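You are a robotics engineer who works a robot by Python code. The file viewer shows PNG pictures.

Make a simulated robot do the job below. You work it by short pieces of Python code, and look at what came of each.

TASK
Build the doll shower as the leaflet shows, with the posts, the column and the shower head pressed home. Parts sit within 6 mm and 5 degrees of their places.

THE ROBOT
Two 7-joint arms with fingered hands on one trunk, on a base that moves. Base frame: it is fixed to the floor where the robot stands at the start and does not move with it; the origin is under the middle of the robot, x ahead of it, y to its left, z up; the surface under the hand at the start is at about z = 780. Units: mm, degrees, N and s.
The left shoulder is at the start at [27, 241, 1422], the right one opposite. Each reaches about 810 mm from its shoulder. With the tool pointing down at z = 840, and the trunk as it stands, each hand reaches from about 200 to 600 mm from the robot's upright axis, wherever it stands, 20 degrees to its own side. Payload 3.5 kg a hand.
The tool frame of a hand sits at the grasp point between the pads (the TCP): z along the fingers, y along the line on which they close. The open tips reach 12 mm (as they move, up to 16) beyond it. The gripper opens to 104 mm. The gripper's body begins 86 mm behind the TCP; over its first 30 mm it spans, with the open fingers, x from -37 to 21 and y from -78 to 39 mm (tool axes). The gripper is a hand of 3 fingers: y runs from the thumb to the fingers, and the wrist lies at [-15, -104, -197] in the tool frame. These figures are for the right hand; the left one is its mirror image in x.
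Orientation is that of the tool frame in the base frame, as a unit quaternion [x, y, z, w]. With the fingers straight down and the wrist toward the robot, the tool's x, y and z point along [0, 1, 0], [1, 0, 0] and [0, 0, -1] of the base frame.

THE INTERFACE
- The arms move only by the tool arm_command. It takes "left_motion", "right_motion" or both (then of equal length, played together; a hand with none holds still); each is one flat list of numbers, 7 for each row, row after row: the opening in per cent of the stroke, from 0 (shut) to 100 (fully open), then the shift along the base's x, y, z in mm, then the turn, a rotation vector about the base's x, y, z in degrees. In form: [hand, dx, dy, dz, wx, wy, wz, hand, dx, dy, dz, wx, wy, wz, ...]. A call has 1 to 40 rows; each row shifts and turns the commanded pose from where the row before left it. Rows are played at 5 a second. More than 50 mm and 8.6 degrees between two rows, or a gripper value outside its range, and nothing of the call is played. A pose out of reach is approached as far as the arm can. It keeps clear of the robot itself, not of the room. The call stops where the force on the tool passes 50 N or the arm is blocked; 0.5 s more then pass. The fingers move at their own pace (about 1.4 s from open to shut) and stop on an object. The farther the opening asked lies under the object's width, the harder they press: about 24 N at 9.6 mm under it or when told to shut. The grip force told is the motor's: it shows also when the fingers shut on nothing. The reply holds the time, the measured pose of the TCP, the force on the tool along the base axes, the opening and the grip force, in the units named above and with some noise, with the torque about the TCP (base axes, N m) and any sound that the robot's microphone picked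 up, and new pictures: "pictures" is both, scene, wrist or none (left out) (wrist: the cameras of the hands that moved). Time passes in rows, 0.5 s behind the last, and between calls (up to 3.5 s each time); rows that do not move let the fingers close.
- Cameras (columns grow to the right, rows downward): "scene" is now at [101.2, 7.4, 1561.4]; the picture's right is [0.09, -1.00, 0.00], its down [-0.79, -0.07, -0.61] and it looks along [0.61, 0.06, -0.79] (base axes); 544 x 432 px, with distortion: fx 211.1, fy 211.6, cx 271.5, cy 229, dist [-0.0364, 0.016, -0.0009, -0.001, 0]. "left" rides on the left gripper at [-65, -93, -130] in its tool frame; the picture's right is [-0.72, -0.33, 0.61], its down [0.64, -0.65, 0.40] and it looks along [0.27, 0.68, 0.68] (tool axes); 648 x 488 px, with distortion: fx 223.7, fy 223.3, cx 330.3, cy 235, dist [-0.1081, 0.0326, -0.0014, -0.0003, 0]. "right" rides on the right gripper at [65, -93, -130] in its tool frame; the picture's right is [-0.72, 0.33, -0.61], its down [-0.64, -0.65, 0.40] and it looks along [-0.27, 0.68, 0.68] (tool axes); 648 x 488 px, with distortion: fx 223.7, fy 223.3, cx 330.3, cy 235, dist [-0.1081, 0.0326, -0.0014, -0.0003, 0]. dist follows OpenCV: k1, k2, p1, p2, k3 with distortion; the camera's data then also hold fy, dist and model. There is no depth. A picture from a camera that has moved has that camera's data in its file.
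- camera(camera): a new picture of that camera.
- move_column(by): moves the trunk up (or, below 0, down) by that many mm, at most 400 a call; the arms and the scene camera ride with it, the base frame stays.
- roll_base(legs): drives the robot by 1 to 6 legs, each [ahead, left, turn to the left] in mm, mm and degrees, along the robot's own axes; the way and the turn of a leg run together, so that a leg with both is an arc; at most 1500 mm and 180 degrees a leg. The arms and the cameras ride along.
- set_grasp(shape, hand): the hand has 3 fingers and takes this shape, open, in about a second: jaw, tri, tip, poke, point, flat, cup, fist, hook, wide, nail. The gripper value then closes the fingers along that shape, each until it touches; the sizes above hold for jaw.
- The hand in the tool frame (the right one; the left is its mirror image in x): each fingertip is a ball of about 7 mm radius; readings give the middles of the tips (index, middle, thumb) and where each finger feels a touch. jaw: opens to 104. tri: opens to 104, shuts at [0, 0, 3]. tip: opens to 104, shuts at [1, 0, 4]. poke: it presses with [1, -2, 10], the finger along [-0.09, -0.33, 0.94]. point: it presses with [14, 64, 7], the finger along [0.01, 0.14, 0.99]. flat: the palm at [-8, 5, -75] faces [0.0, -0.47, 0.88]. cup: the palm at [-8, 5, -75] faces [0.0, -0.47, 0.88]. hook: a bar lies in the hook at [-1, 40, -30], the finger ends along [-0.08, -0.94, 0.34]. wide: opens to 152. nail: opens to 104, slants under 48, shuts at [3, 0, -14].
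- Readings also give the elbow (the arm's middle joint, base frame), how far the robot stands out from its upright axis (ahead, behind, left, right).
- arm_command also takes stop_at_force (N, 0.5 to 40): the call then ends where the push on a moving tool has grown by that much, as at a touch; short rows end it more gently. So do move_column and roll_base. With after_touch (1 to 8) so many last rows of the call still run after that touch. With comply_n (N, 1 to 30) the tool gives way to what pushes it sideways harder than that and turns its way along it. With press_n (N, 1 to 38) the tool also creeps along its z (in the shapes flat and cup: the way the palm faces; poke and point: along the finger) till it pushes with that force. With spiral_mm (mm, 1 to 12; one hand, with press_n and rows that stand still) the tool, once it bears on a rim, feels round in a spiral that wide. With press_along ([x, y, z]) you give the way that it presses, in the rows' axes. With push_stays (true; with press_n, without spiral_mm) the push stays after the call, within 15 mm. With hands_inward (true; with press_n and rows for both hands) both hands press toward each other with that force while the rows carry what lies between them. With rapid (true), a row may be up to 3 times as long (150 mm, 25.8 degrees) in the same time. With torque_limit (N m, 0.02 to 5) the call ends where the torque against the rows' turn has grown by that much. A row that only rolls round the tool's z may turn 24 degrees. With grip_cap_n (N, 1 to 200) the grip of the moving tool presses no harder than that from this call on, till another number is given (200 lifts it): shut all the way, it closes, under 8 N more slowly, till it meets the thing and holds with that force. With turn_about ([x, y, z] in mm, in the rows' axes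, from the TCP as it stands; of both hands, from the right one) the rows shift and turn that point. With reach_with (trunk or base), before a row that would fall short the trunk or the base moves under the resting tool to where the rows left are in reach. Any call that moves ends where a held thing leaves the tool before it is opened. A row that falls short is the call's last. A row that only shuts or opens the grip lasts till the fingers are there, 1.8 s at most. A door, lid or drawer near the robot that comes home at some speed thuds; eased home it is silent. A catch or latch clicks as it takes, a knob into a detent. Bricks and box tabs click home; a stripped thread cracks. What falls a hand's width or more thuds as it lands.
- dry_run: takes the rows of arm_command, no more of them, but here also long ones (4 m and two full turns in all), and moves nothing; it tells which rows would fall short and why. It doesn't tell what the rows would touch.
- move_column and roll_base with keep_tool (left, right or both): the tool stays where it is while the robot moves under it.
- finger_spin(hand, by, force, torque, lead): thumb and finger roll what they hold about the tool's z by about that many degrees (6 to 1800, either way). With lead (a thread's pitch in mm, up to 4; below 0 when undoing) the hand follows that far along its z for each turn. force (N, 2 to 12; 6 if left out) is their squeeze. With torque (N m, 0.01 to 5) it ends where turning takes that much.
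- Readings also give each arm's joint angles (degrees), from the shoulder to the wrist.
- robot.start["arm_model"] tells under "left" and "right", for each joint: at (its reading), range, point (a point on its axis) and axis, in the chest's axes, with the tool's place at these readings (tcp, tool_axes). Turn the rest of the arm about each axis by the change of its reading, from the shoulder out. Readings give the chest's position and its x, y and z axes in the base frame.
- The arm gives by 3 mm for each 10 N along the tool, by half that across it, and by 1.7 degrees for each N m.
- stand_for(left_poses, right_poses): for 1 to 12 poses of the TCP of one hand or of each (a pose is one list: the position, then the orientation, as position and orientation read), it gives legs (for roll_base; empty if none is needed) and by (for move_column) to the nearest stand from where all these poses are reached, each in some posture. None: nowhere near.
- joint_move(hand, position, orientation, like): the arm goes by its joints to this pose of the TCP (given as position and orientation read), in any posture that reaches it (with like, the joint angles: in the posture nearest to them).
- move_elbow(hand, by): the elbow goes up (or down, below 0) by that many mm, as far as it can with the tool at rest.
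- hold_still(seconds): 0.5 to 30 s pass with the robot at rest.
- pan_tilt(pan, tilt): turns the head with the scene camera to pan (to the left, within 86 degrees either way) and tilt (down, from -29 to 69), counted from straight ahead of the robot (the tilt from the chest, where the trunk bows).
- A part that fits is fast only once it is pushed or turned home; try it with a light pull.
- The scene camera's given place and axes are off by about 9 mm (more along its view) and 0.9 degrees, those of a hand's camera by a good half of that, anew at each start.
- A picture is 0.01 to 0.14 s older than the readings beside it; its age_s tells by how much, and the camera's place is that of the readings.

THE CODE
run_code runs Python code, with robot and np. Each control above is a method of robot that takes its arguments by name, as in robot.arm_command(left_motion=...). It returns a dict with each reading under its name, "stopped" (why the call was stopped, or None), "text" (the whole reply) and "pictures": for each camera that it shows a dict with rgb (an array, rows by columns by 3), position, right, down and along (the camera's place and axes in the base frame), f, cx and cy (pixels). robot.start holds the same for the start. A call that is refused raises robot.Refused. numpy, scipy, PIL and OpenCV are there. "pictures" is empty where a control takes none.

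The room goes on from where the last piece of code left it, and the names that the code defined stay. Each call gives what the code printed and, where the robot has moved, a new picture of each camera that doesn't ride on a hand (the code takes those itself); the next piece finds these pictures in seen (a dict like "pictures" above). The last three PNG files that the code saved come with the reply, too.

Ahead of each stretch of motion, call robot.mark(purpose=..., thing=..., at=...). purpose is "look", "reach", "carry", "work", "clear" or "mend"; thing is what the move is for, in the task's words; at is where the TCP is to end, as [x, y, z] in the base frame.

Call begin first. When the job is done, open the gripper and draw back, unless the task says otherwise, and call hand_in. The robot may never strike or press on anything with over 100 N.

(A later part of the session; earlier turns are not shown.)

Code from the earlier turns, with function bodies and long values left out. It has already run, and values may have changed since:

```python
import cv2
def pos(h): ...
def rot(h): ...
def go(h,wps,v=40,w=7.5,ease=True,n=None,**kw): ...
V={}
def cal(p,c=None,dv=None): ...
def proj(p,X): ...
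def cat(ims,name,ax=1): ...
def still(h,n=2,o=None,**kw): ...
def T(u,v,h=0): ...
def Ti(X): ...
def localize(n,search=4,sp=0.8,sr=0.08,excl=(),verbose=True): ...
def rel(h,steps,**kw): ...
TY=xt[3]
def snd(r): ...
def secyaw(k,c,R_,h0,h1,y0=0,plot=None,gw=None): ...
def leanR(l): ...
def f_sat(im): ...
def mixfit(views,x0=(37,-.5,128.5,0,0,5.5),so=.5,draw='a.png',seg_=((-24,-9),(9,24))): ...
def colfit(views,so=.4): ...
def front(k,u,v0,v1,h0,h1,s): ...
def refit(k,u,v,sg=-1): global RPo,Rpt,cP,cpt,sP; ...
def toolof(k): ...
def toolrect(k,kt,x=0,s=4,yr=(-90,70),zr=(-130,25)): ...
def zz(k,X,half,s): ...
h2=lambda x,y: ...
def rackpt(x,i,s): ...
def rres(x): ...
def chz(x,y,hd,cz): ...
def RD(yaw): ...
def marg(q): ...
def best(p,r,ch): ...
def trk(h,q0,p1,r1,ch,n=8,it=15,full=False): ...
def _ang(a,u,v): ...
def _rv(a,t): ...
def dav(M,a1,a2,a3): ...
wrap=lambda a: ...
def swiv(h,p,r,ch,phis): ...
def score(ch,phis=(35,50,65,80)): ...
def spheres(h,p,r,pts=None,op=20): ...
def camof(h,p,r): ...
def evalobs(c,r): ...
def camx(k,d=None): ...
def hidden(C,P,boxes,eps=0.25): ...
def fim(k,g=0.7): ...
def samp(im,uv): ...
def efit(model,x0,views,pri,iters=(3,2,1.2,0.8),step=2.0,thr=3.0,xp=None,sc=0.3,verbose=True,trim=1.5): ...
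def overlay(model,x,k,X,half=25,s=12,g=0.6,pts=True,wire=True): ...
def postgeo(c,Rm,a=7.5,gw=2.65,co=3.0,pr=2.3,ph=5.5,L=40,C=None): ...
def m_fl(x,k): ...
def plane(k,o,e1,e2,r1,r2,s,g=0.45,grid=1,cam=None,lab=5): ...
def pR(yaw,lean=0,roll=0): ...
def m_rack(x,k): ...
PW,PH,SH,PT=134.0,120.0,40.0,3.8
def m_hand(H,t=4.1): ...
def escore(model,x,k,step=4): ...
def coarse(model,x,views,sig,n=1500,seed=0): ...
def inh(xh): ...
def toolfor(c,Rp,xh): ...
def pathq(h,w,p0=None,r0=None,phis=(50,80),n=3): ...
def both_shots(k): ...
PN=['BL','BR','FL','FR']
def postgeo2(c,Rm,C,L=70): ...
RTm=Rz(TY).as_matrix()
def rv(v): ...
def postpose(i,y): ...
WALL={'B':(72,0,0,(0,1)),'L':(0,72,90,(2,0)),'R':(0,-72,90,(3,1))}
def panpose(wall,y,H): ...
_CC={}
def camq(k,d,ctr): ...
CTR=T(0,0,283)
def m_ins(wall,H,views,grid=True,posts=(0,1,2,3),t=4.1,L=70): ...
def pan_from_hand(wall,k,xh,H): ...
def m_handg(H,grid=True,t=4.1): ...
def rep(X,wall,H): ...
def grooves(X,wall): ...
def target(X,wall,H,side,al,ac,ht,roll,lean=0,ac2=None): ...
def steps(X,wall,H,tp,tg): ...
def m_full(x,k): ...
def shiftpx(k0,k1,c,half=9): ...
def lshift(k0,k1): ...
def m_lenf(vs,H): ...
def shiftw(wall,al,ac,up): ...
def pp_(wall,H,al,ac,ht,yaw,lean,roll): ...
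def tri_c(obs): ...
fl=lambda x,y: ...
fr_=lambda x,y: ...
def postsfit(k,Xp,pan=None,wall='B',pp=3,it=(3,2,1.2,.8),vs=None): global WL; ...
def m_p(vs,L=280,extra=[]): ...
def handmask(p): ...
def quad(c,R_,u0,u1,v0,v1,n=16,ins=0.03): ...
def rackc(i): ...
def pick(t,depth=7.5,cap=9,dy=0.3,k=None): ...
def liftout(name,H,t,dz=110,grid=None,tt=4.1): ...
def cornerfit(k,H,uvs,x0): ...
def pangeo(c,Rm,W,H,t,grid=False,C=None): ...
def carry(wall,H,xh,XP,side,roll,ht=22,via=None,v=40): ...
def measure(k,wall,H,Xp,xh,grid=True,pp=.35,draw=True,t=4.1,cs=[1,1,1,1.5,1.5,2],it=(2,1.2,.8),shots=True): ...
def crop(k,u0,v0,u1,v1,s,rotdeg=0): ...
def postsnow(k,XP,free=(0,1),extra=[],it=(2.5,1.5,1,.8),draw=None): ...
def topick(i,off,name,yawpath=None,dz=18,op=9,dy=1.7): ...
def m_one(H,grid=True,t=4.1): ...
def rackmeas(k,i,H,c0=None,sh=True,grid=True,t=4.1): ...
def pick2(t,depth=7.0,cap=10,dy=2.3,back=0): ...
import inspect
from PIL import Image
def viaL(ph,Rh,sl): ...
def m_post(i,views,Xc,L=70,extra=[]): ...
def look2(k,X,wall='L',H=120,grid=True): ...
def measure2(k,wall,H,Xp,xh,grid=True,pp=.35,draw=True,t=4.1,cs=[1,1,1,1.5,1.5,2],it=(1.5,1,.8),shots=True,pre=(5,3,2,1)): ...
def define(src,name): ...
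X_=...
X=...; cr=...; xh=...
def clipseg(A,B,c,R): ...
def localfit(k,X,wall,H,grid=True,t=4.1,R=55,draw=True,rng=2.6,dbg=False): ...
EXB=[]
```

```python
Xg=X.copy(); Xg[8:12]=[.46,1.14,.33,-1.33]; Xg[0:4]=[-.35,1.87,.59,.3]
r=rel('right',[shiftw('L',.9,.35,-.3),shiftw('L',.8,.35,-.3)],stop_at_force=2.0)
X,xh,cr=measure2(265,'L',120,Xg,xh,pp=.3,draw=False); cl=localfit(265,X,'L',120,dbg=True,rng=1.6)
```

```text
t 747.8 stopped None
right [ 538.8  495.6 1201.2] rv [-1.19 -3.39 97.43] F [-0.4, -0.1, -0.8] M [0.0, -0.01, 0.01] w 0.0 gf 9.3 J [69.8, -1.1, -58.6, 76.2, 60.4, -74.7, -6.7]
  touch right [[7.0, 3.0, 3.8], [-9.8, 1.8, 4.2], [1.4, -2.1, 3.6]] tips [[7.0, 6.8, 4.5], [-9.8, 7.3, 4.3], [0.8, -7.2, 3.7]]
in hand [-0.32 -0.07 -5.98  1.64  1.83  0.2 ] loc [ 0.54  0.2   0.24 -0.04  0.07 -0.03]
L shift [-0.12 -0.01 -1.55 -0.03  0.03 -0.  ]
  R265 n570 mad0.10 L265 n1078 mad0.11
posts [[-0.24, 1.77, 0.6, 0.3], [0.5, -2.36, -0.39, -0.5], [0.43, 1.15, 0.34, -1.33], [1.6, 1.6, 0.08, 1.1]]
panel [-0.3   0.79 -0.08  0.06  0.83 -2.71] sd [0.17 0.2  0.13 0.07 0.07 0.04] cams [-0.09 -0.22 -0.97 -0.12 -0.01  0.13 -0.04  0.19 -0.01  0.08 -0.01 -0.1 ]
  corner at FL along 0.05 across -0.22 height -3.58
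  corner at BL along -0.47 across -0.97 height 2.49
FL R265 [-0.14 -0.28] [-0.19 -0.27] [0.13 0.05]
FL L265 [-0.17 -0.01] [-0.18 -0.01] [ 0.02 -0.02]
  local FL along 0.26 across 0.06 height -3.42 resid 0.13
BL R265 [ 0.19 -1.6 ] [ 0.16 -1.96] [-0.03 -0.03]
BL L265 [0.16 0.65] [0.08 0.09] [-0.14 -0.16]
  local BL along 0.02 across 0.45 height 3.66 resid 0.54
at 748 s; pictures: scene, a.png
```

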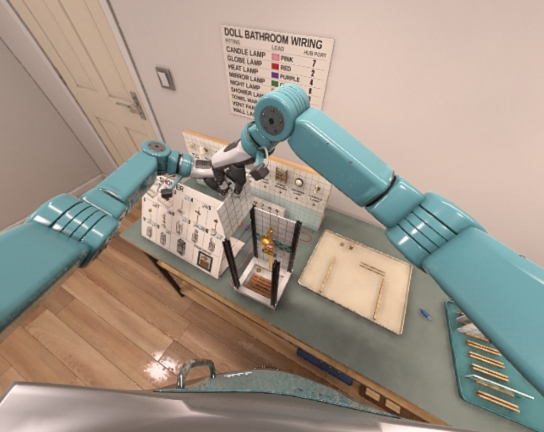

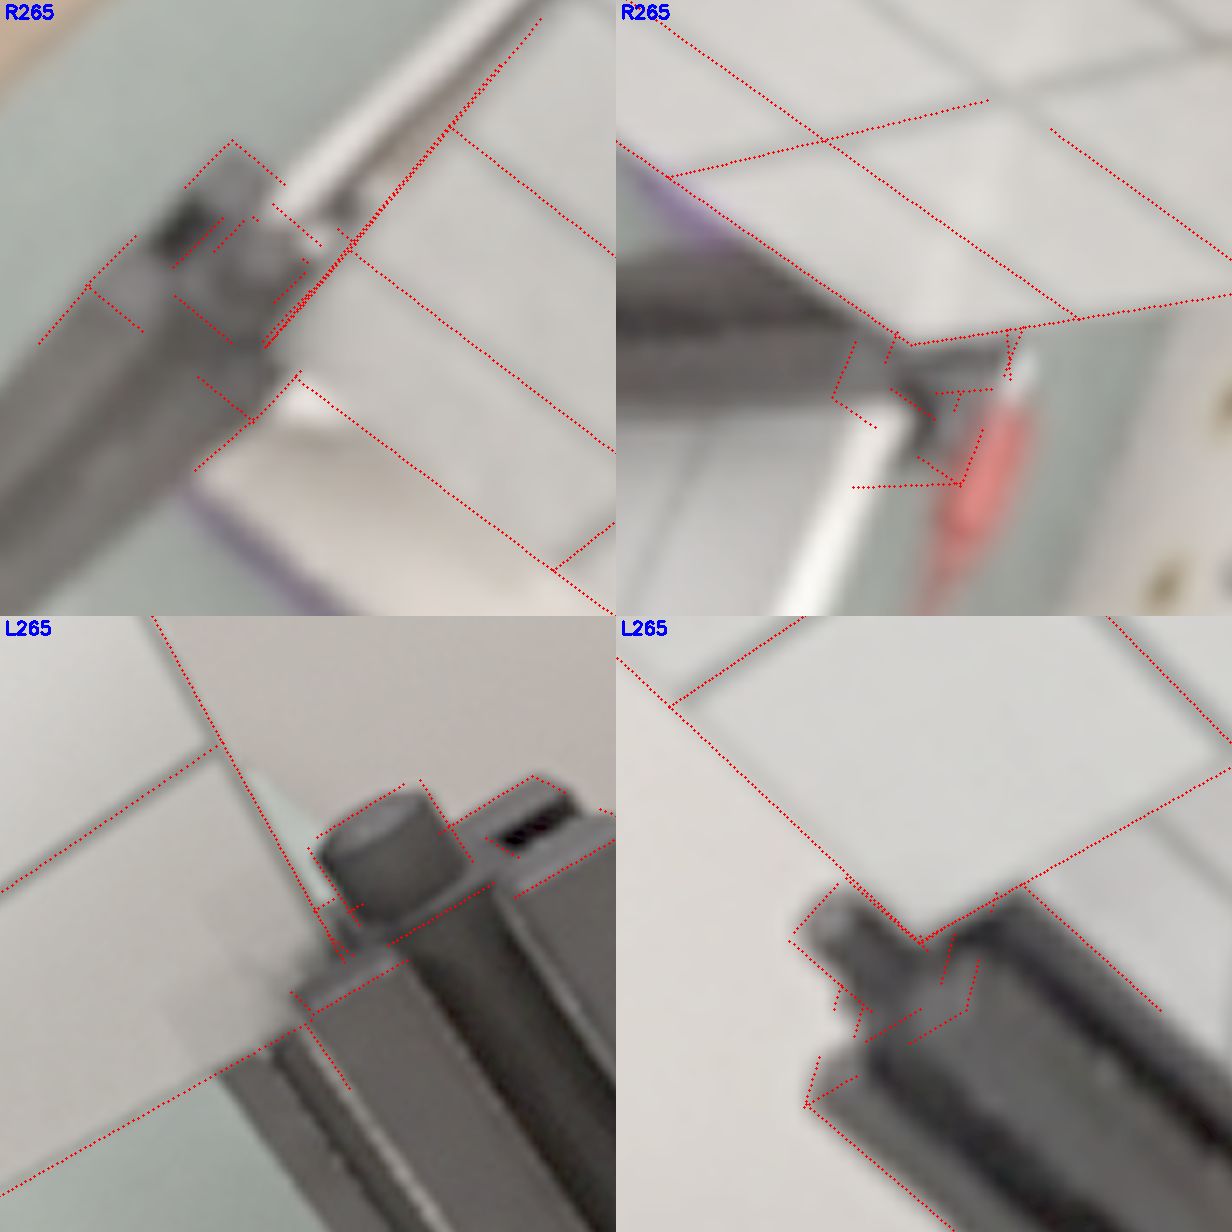

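```python
r=rel('right',[shiftw('L',1.0,0,0)+(0,0,.21),shiftw('L',1.0,0,0)+(0,0,.21)],stop_at_force=2.0)
X,xh,cr=measure2(266,'L',120,X,xh,pp=.8,draw=False,it=(2,1.5,1,.8)); cl=localfit(266,X,'L',120,dbg=True,rng=1.0)
```

```text
t 748.6 stopped None
right [ 538.5  495.7 1201.7] rv [-1.19 -3.4  97.78] F [0.5, 0.1, -0.1] M [0.01, -0.02, 0.0] w 0.0 gf 9.8 J [69.8, -1.2, -58.6, 76.2, 60.6, -74.7, -7.1]
  touch right [[6.4, 2.6, 3.6], [-9.5, 1.4, 3.8], [1.6, -1.8, 5.1]] tips [[7.0, 6.8, 4.5], [-9.8, 7.3, 4.3], [0.8, -7.2, 3.7]]
in hand [-0.28  0.04 -5.75  1.81  1.73 -0.45] loc [-0.23  0.58  0.22 -0.09  0.08  0.05]
L shift [-0.1  -0.07 -2.03  0.04 -0.04 -0.02]
  R266 n556 mad0.09 L266 n1000 mad0.09
posts [[0.04, 1.39, 0.61, 0.28], [0.5, -2.36, -0.39, -0.5], [0.68, 0.75, 0.33, -1.33], [1.6, 1.6, 0.08, 1.1]]
panel [ 0.05  1.06 -0.21 -0.34  0.74 -3.29] sd [0.24 0.29 0.14 0.07 0.07 0.05] cams [ 0.47 -0.62 -1.17 -0.11 -0.07  0.12 -0.16  0.38  0.23  0.08  0.04 -0.09]
  corner at FL along 0.63 across -0.02 height -4.38
  corner at BL along 0.21 across 0.15 height 3.03
FL R266 [ 0.16 -0.01] [ 0.23 -0.03] [-0.05  0.09]
FL L266 [ 0.49 -0.67] [ 0.5  -0.36] [0.24 0.04]
  local FL along 0.35 across 0.22 height -4.70 resid 0.01
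BL R266 [-0.5 -1. ] [-0.79 -1.04] [-0.03 -0.06]
BL L266 [0.16 0.65] [0.09 0.09] [-0.12 -0.08]
  local BL along 0.95 across 1.09 height 3.61 resid 0.33
at 749 s; pictures: scene, a.png
```

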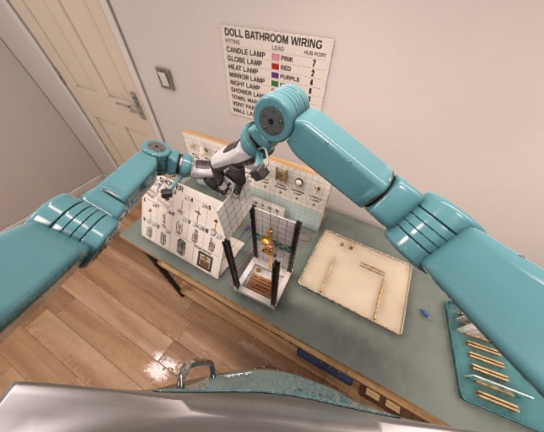

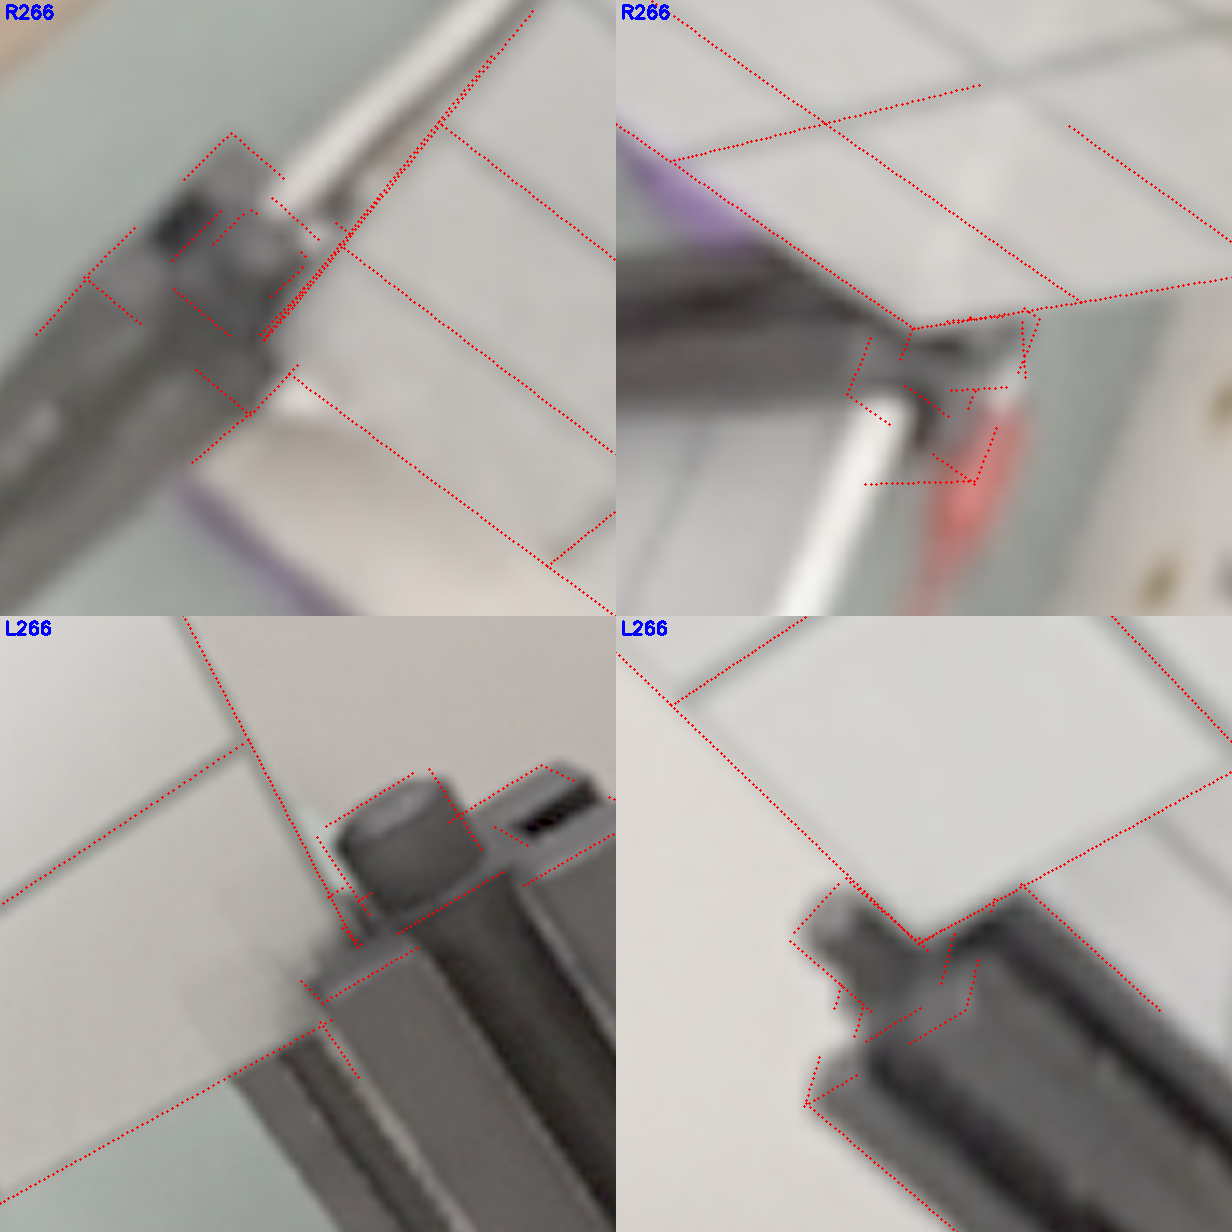

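```python
src=inspect.getsource(localfit).replace("rg=rng if j==0 else 1.0; gs=[np.array([u,v]) for u in np.arange(-rg/2,rg/2+.01,.33)","rg=rng if j==0 else 1.0; ru=rg/2 if j==0 else 2; gs=[np.array([u,v]) for u in np.arange(-ru,ru+.01,.2)"); define(src,'localfit')
cl=localfit(266,X,'L',120,dbg=True,rng=1.0,draw=False)
Xg=X.copy(); Xg[8:12]=[-.5,1.0,.33,-1.33]; Xg[0:4]=[-.3,1.8,.59,.3]
X,xh,cr=measure2(266,'L',120,Xg,xh,pp=.4,shots=False)
```

```text
FL R266 [ 0.3  -0.34] [ 0.23 -0.04] [-0.05  0.09]
FL L266 [ 1.   -0.01] [ 1.05 -0.01] [0.24 0.04]
  local FL along -0.12 across 0.08 height -4.39 resid 0.50
BL R266 [-0.3 -1. ] [-0.25 -1.62] [-0.03 -0.06]
BL L266 [-0.    0.65] [0.07 0.06] [-0.12 -0.08]
  local BL along 0.81 across 1.40 height 3.91 resid 0.21
in hand [-0.28  0.03 -5.76  1.81  1.73 -0.45] loc [-0.23  0.58  0.22 -0.09  0.08  0.05]
L shift [-0.11 -0.07 -2.03  0.04 -0.04 -0.02]
  R266 n556 mad0.10 L266 n1073 mad0.10
posts [[-0.18, 1.62, 0.61, 0.3], [0.5, -2.36, -0.39, -0.5], [-0.23, 1.07, 0.32, -1.33], [1.6, 1.6, 0.08, 1.1]]
panel [ 0.21  1.21 -0.36 -0.28  0.82 -3.36] sd [0.19 0.23 0.13 0.07 0.07 0.04] cams [ 0.01 -0.71 -0.82 -0.12 -0.01  0.14 -0.09  0.22  0.04  0.07 -0.03 -0.1 ]
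  corner at FL along -0.14 across -0.12 height -4.61
  corner at BL along 0.15 across -0.01 height 2.95
at 749 s; pictures: a.png
```

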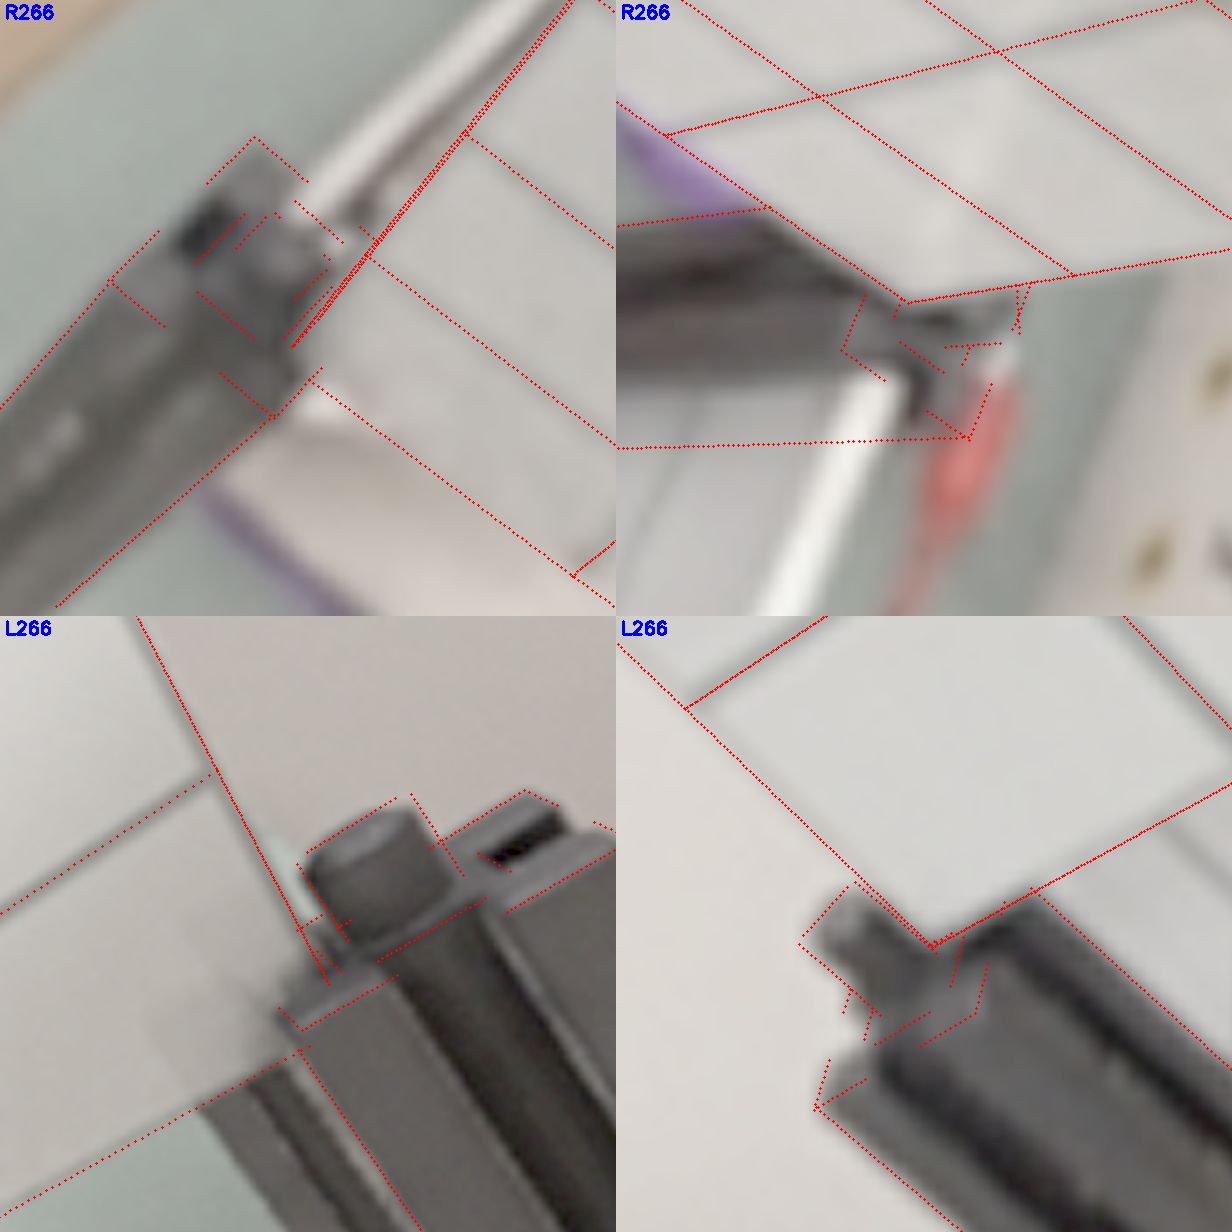

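```python
r=rel('right',[shiftw('L',.8,0,0),shiftw('L',0,0,-1.5),shiftw('L',0,0,-1.8),shiftw('L',0,0,-1.8)],stop_at_force=1.8)
Xg=X.copy(); Xg[8]-=.8
X,xh,cr=measure2(267,'L',120,Xg,xh,pp=.5)
```

```text
t 749.9 stopped None
right [ 537.4  495.8 1195.3] rv [-1.19 -3.4  97.78] F [-0.5, -0.2, 0.1] M [-0.01, -0.03, 0.0] w 0.0 gf 10.3 J [69.2, -1.0, -58.9, 76.5, 60.2, -74.3, -7.1]
  touch right [[7.0, 2.1, 3.5], [-10.4, 2.2, 4.5], [0.6, -1.6, 4.2]] tips [[7.0, 6.8, 4.5], [-9.8, 7.3, 4.3], [0.8, -7.2, 3.7]]
in hand [-0.23 -0.29 -6.27  1.79  1.55 -0.32] loc [ 0.98 -0.38  0.09 -0.08  0.15  0.05]
L shift [-0.54  0.06 -1.17 -0.04  0.05 -0.18]
  R267 n386 mad0.12 L267 n1044 mad0.09
posts [[-0.15, 1.53, 0.61, 0.29], [0.5, -2.36, -0.39, -0.5], [-0.94, 0.78, 0.33, -1.33], [1.6, 1.6, 0.08, 1.1]]
panel [ 1.07  0.71 -5.45 -0.46  0.55 -3.3 ] sd [0.21 0.25 0.13 0.07 0.07 0.05] cams [ 0.38 -0.22 -1.35 -0.05 -0.06  0.08 -0.29  0.42  0.22  0.06  0.05 -0.06]
  corner at FL along 0.01 across -0.53 height -9.66
  corner at BL along 1.03 across -0.21 height -2.19
at 750 s; pictures: scene, a.png
```

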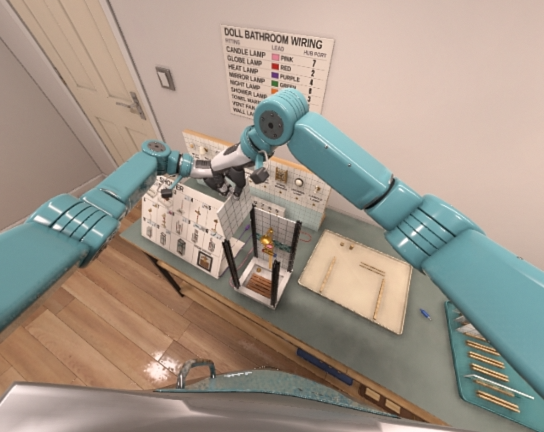

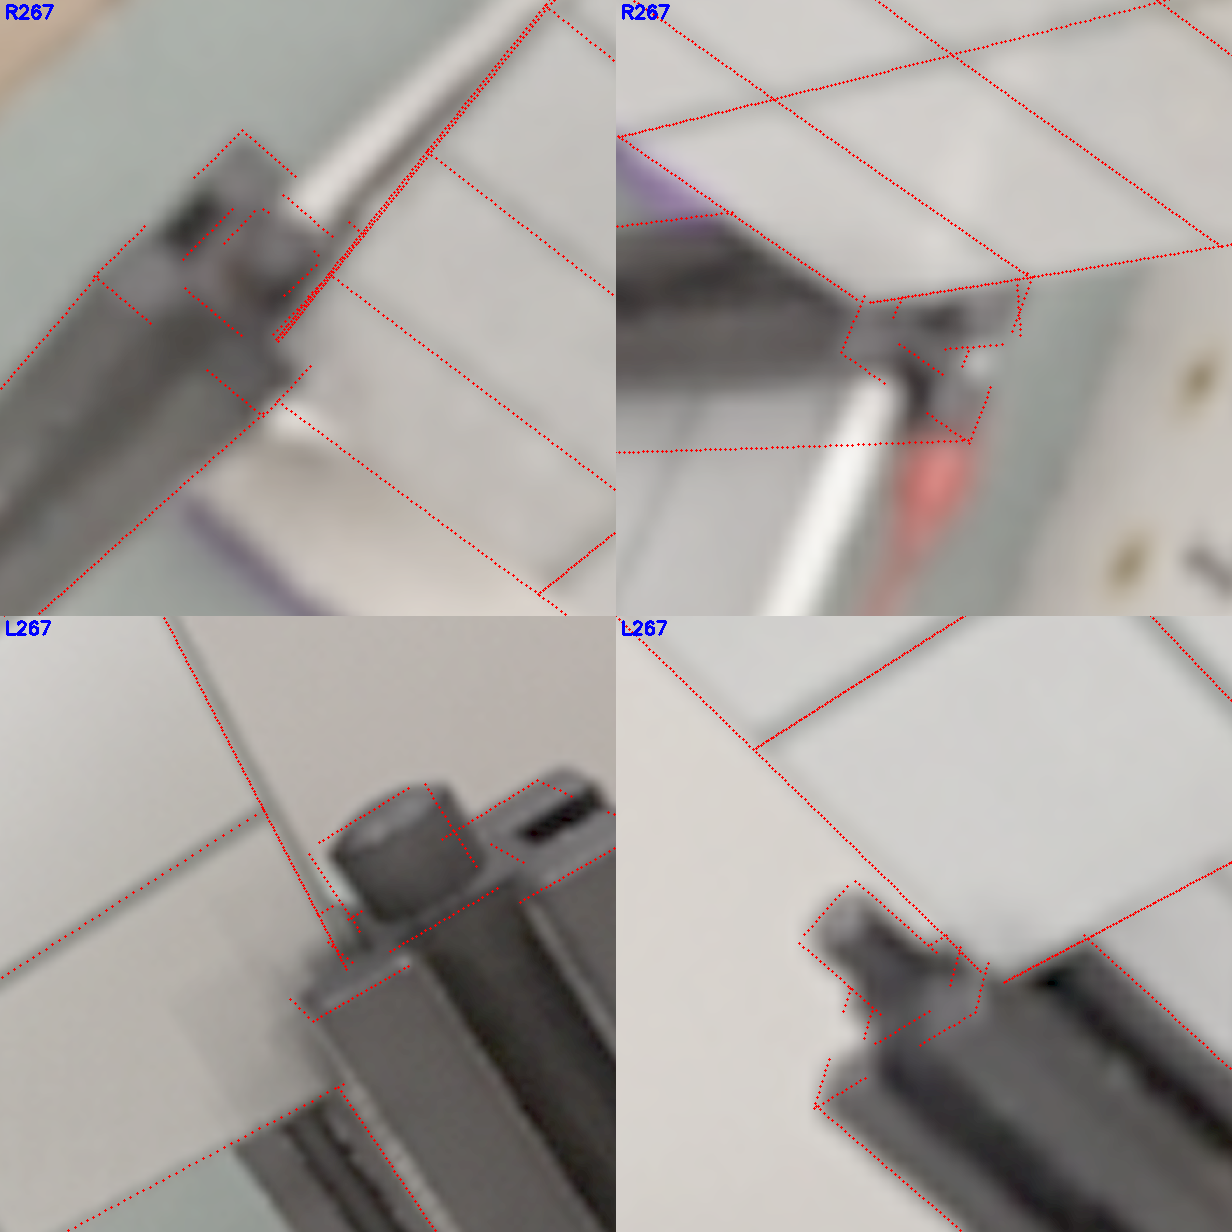

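```python
X[8]=-1.7
S_=steps(X,'L',120,toolof('R267')[0],[(target(X,'L',120,-1,.7,0,-10,-1.6,.2),3),(target(X,'L',120,-1,.5,0,-30,-.5),4)])
print(np.round(S_,2))
r=rel('right',S_,stop_at_force=2.0)
X,xh,cr=measure2(268,'L',120,X,xh,pp=.6)
```

```text
[[ 1.22  0.03 -1.87  0.06  0.58 -0.04]
 [ 1.22  0.03 -1.88  0.06  0.58 -0.04]
 [ 1.22  0.03 -1.89  0.06  0.58 -0.04]
 [ 0.6  -0.03 -4.66  0.02  0.28 -0.  ]
 [ 0.6  -0.03 -4.66  0.02  0.28 -0.  ]
 [ 0.6  -0.03 -4.66  0.02  0.28 -0.  ]
 [ 0.6  -0.03 -4.67  0.02  0.28 -0.  ]]
t 751.8 stopped None
right [ 542.4  495.7 1171.9] rv [ 1.01 -1.38 97.79] F [-0.1, 0.0, -0.8] M [-0.01, -0.01, 0.0] w 0.0 gf 9.8 J [66.8, -0.8, -58.4, 73.2, 61.6, -71.9, -10.3]
  touch right [[7.1, 3.5, 4.1], [-10.4, 2.1, 4.5], [0.9, -1.9, 3.6]] tips [[7.0, 6.8, 4.5], [-9.8, 7.3, 4.3], [0.8, -7.2, 3.7]]
in hand [-0.32 -0.12 -5.88  1.92  1.4   0.08] loc [-0.07  0.42  0.99 -0.05  0.04 -0.01]
L shift [-0.26 -0.03 -3.02 -0.01  0.06  0.01]
  R268 n517 mad0.09 L268 n1049 mad0.09
posts [[0.14, 1.6, 0.61, 0.3], [0.5, -2.36, -0.39, -0.5], [-1.42, 0.57, 0.32, -1.33], [1.6, 1.6, 0.08, 1.1]]
panel [  1.3    0.64 -29.63  -0.18   0.2   -0.2 ] sd [0.21 0.27 0.12 0.07 0.07 0.05] cams [-0.21 -0.17  0.07 -0.17 -0.02  0.08  0.28  0.09  0.17  0.14 -0.05 -0.03]
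  corner at FL along -0.11 across -0.03 height -30.22
  corner at BL along 1.44 across -0.72 height -30.00
at 752 s; pictures: scene, a.png
```

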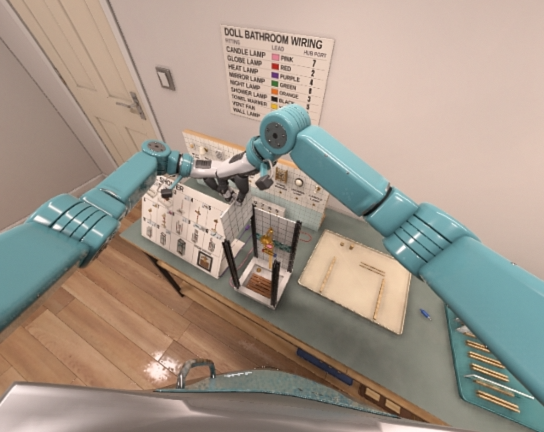

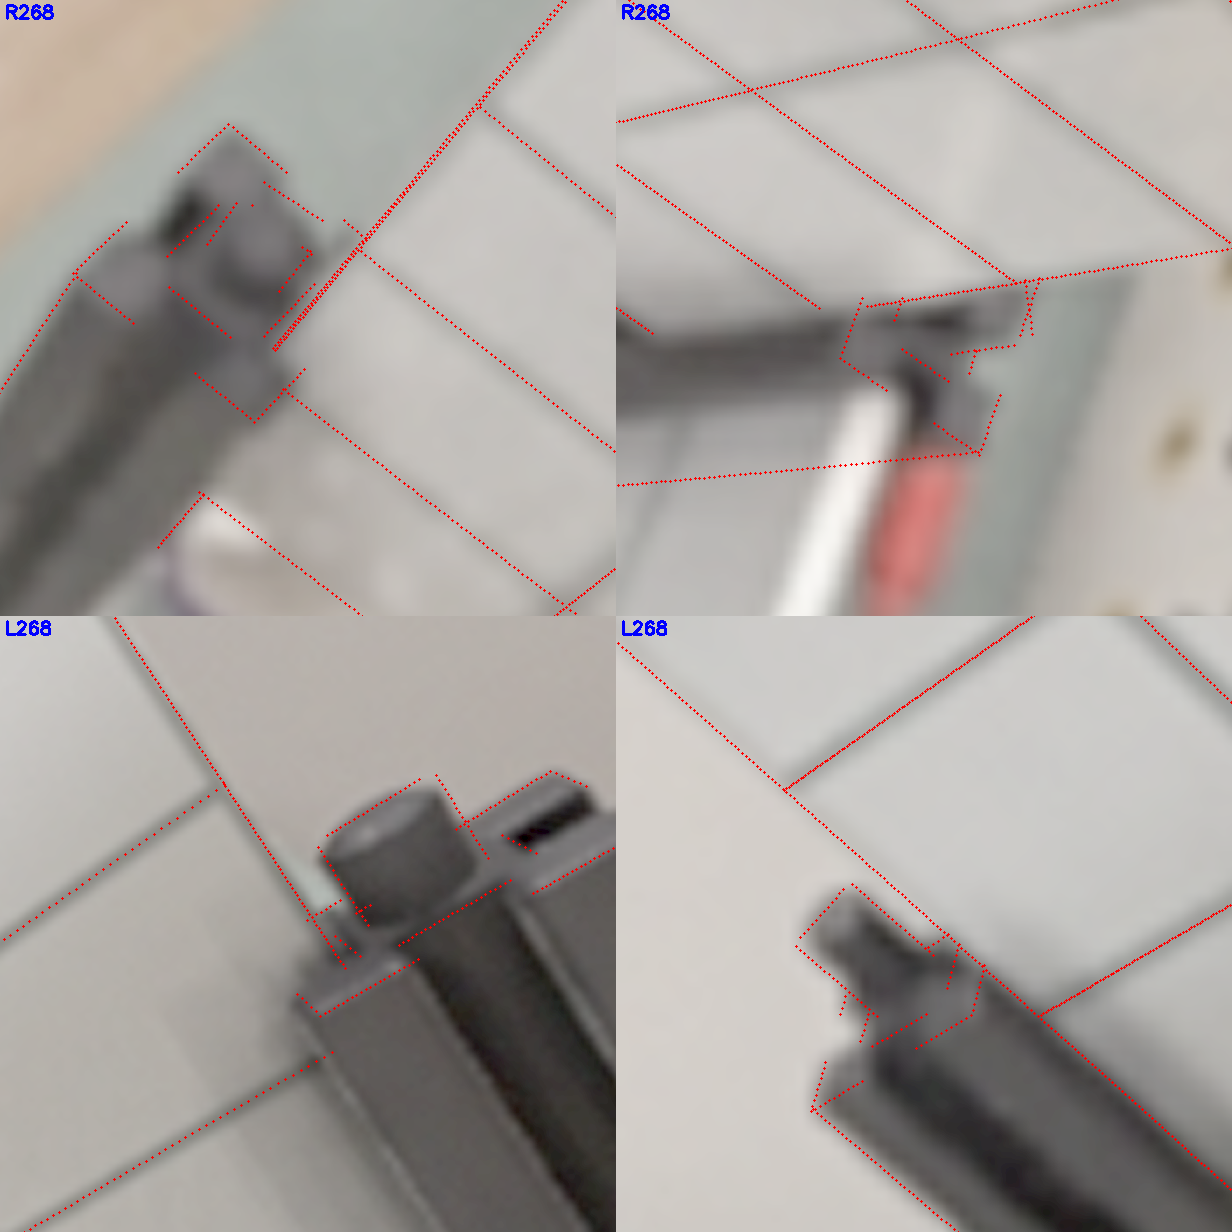

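```python
robot.mark(purpose='carry',thing='tile panel',at=list(map(float,T(0,72,182))))
n=14; dn=369.5-200
r=rel('right',[shiftw('L',-1.1/n,-.2/n,-dn/n)]*n,stop_at_force=2.2)
print(snd(r),Ti(pos('right')))
both_shots(269)
cat([np.array(Image.fromarray(V[q]['rgb']).resize((972,732),Image.BICUBIC)) for q in ['R269','L269']],'b.png')
```

```text
t 759.0 stopped None
right [ 545.   495.9 1002.8] rv [ 1.01 -1.38 97.79] F [-0.2, -0.1, 0.1] M [0.01, 0.01, -0.05] w 0.0 gf 10.0 J [56.6, -2.5, -70.6, 55.8, 64.1, -49.3, -23.0]
  touch right [[7.5, 3.4, 4.0], [-10.0, 1.9, 3.7], [0.8, -1.4, 3.9]] tips [[7.0, 6.8, 4.5], [-9.8, 7.3, 4.3], [0.8, -7.2, 3.7]]
[] [ -0.41  73.26 200.23]
at 759 s; pictures: scene, b.png
```

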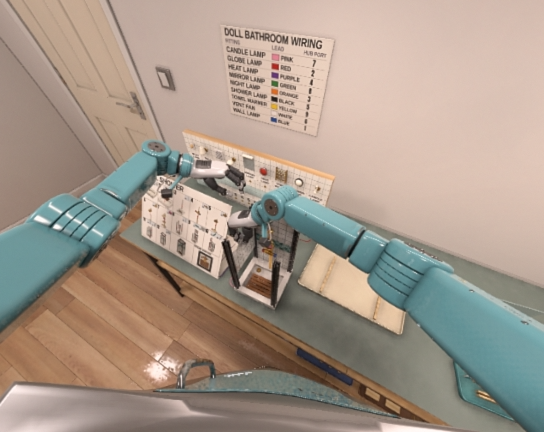

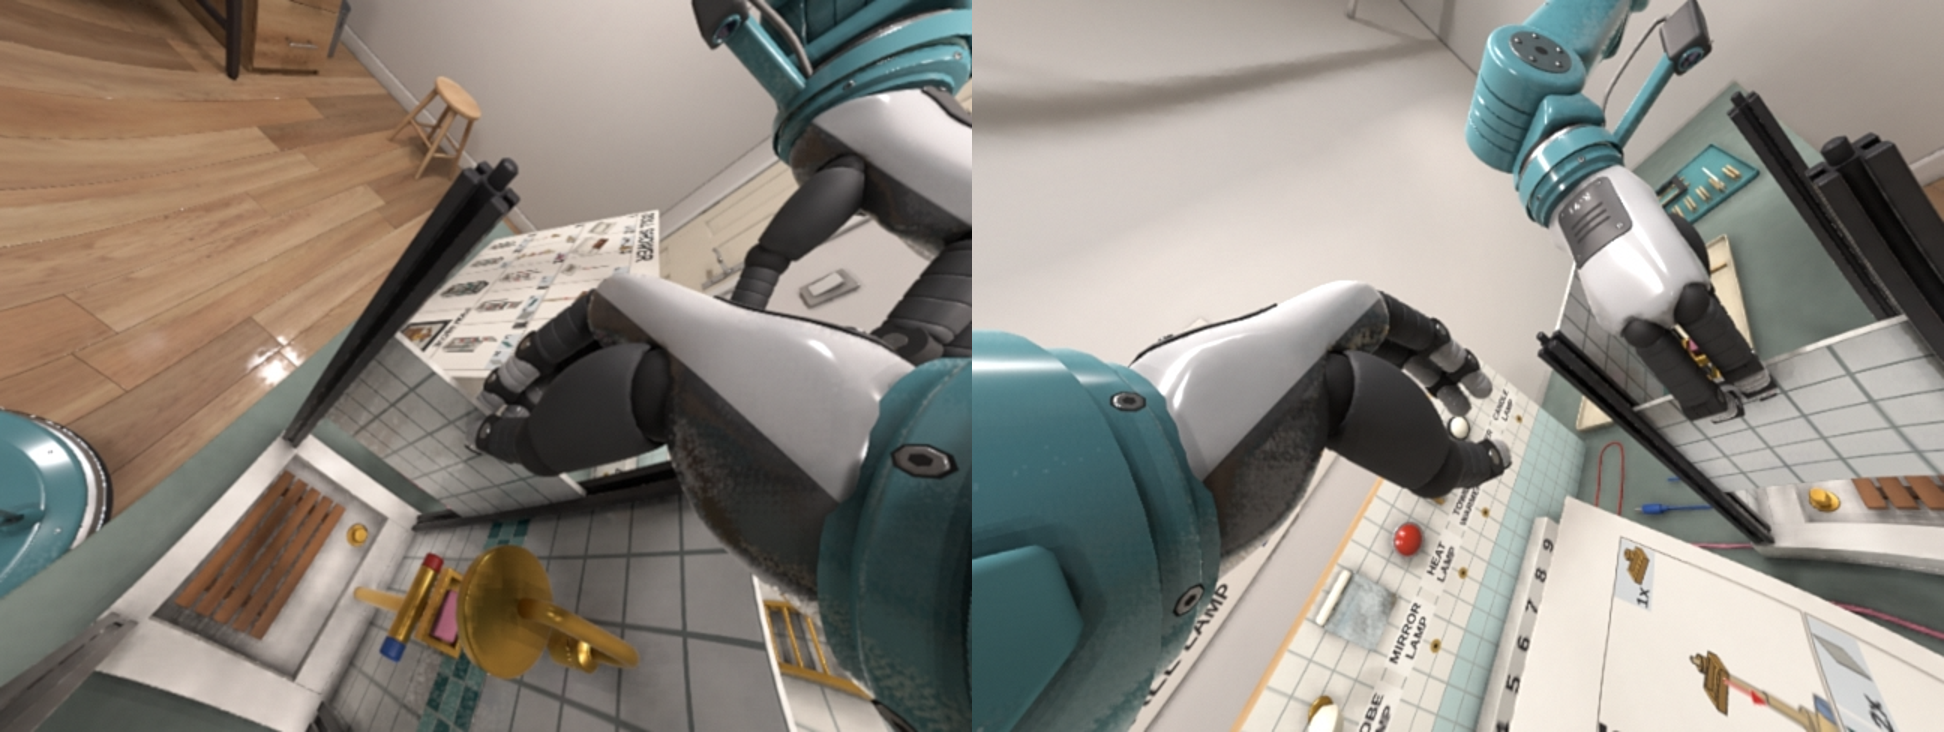

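```python
localize('R269',verbose=False); _CC.pop('R269',None); cam=cal('R269'); im=np.array(Image.fromarray(V['R269']['rgb']).resize((1296,976),Image.BICUBIC))
pts=[T(u,v,h) for u,v,h in [(11,0,252),(18,0,257),(30,0,257),(45,0,257),(55,0,250),(11,19,240),(-2,13,240),(24,13,240)]]
for dz,col in [(0,(255,255,255)),(20,(0,255,0)),(35,(255,255,0)),(50,(255,0,0))]:
    for q in proj(cam,np.array(pts)+[0,0,dz]): cv2.circle(im,(int(q[0]*2),int(q[1]*2)),5,col,-1)
Image.fromarray(im).save('a.png')
```

```text
at 759 s; pictures: a.png
```

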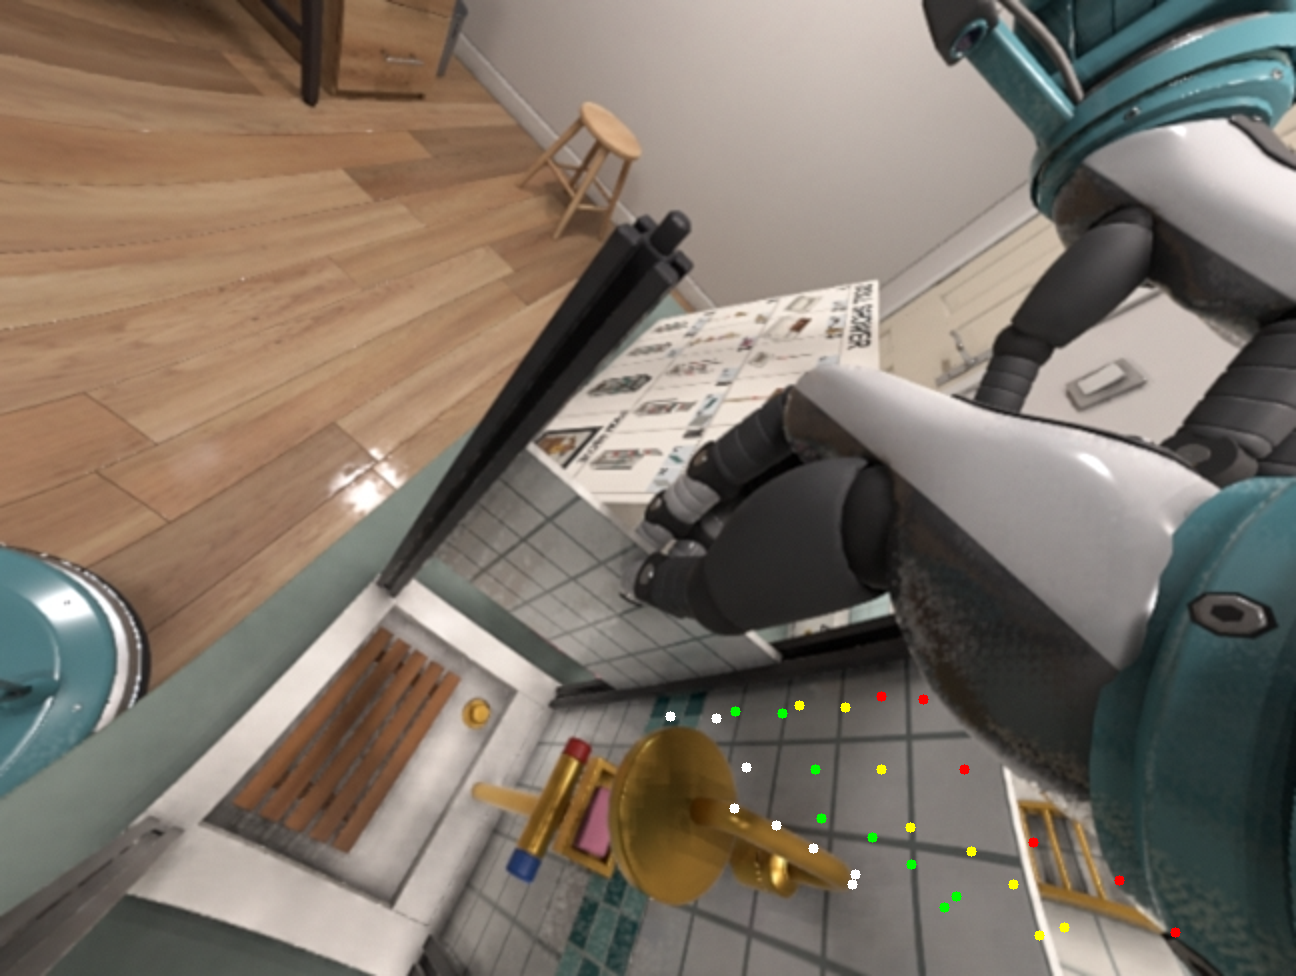

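```python
r=rel('right',[shiftw('L',-.1,-.1,-7.75)]*4,stop_at_force=2.0)
if not r['stopped']:
    robot.mark(purpose='clear',thing='tile panel',at=list(map(float,T(0,72,330))))
    r=still('right',3,o=11); print(snd(r))
    both_shots(270)
    cat([np.array(Image.fromarray(V[q]['rgb']).resize((972,732),Image.BICUBIC)) for q in ['R270','L270']],'b.png')
```

```text
t 760.7 stopped None
right [544.1 495.3 970.8] rv [ 1.01 -1.38 97.79] F [0.5, 0.4, -0.6] M [-0.01, 0.0, 0.03] w 0.0 gf 9.4 J [58.2, -3.8, -79.1, 49.2, 72.5, -41.8, -26.2]
  touch right [[7.2, 2.8, 4.5], [-9.8, 1.7, 4.1], [0.5, -2.1, 4.1]] tips [[7.0, 6.8, 4.5], [-9.8, 7.3, 4.3], [0.8, -7.2, 3.7]]
t 762.2 stopped None
right [544.1 495.3 970.9] rv [ 1.1  -1.28 97.9 ] F [-0.3, 0.5, -0.8] M [0.0, 0.02, -0.03] w 11.4 gf 0.1 J [58.2, -3.8, -79.1, 49.2, 72.5, -41.8, -26.3]
[]
at 762 s; pictures: scene, b.png
```

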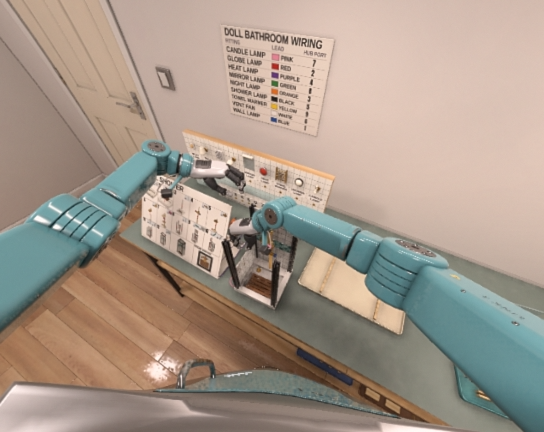

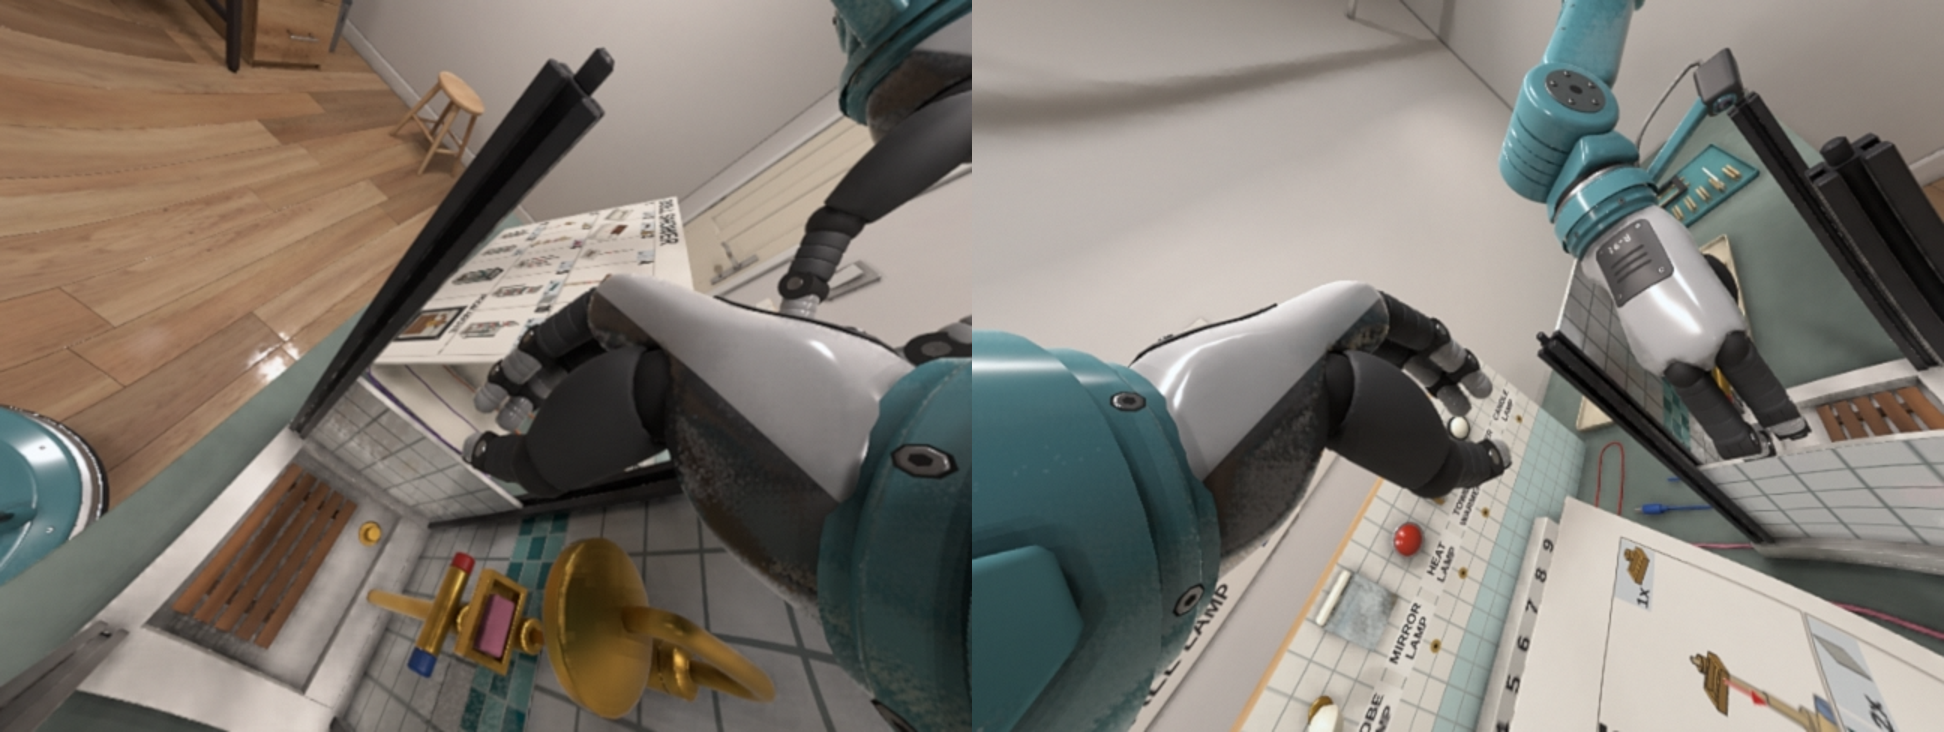

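```python
p_=pos('right'); r=go('right',[(p_+[0,0,165],rot('right'),9)],v=36)
both_shots(271)
XP=X.copy(); XP[12:16]=[1.6,1.6,0,0]
vs=['R271','L271']
cat([np.array(Image.fromarray(V[q]['rgb']).resize((972,732),Image.BICUBIC)) for q in vs],'b.png')
src=inspect.getsource(postsnow).replace("[2,2,.2,1.5] if i in free","[2,2,.2,min(1.5,PYAW[i]*4)] if i in free").replace("[.2,.2,.2,.03,.03,.03]*2","[.7,.7,.7,.05,.05,.05]+[.2,.2,.2,.03,.03,.03]"); define(src,'postsnow')
XP2=postsnow(271,XP,free=(0,1,2,3),draw='a.png',it=(1.5,1.2,1,.8))
```

```text
t 763.8 stopped None
right [ 545.5  493.9 1136.4] rv [ 1.01 -1.38 97.79] F [1.5, -0.1, 0.1] M [-0.02, 0.02, 0.03] w 10.2 gf 0.0 J [74.9, 4.0, -78.8, 71.6, 75.2, -55.7, -6.9]
  R271 n181 mad0.06 L271 n440 mad0.06
posts [[-0.07, 2.03, 0.59, 0.36], [1.38, -2.07, -0.39, -0.44], [-1.36, 0.85, 0.16, -1.36], [1.25, 1.92, 0.1, 0.78]] gaps back 148.1 left 145.3 right 144.1 front 142.9
at 764 s; pictures: scene, b.png, a.png
```

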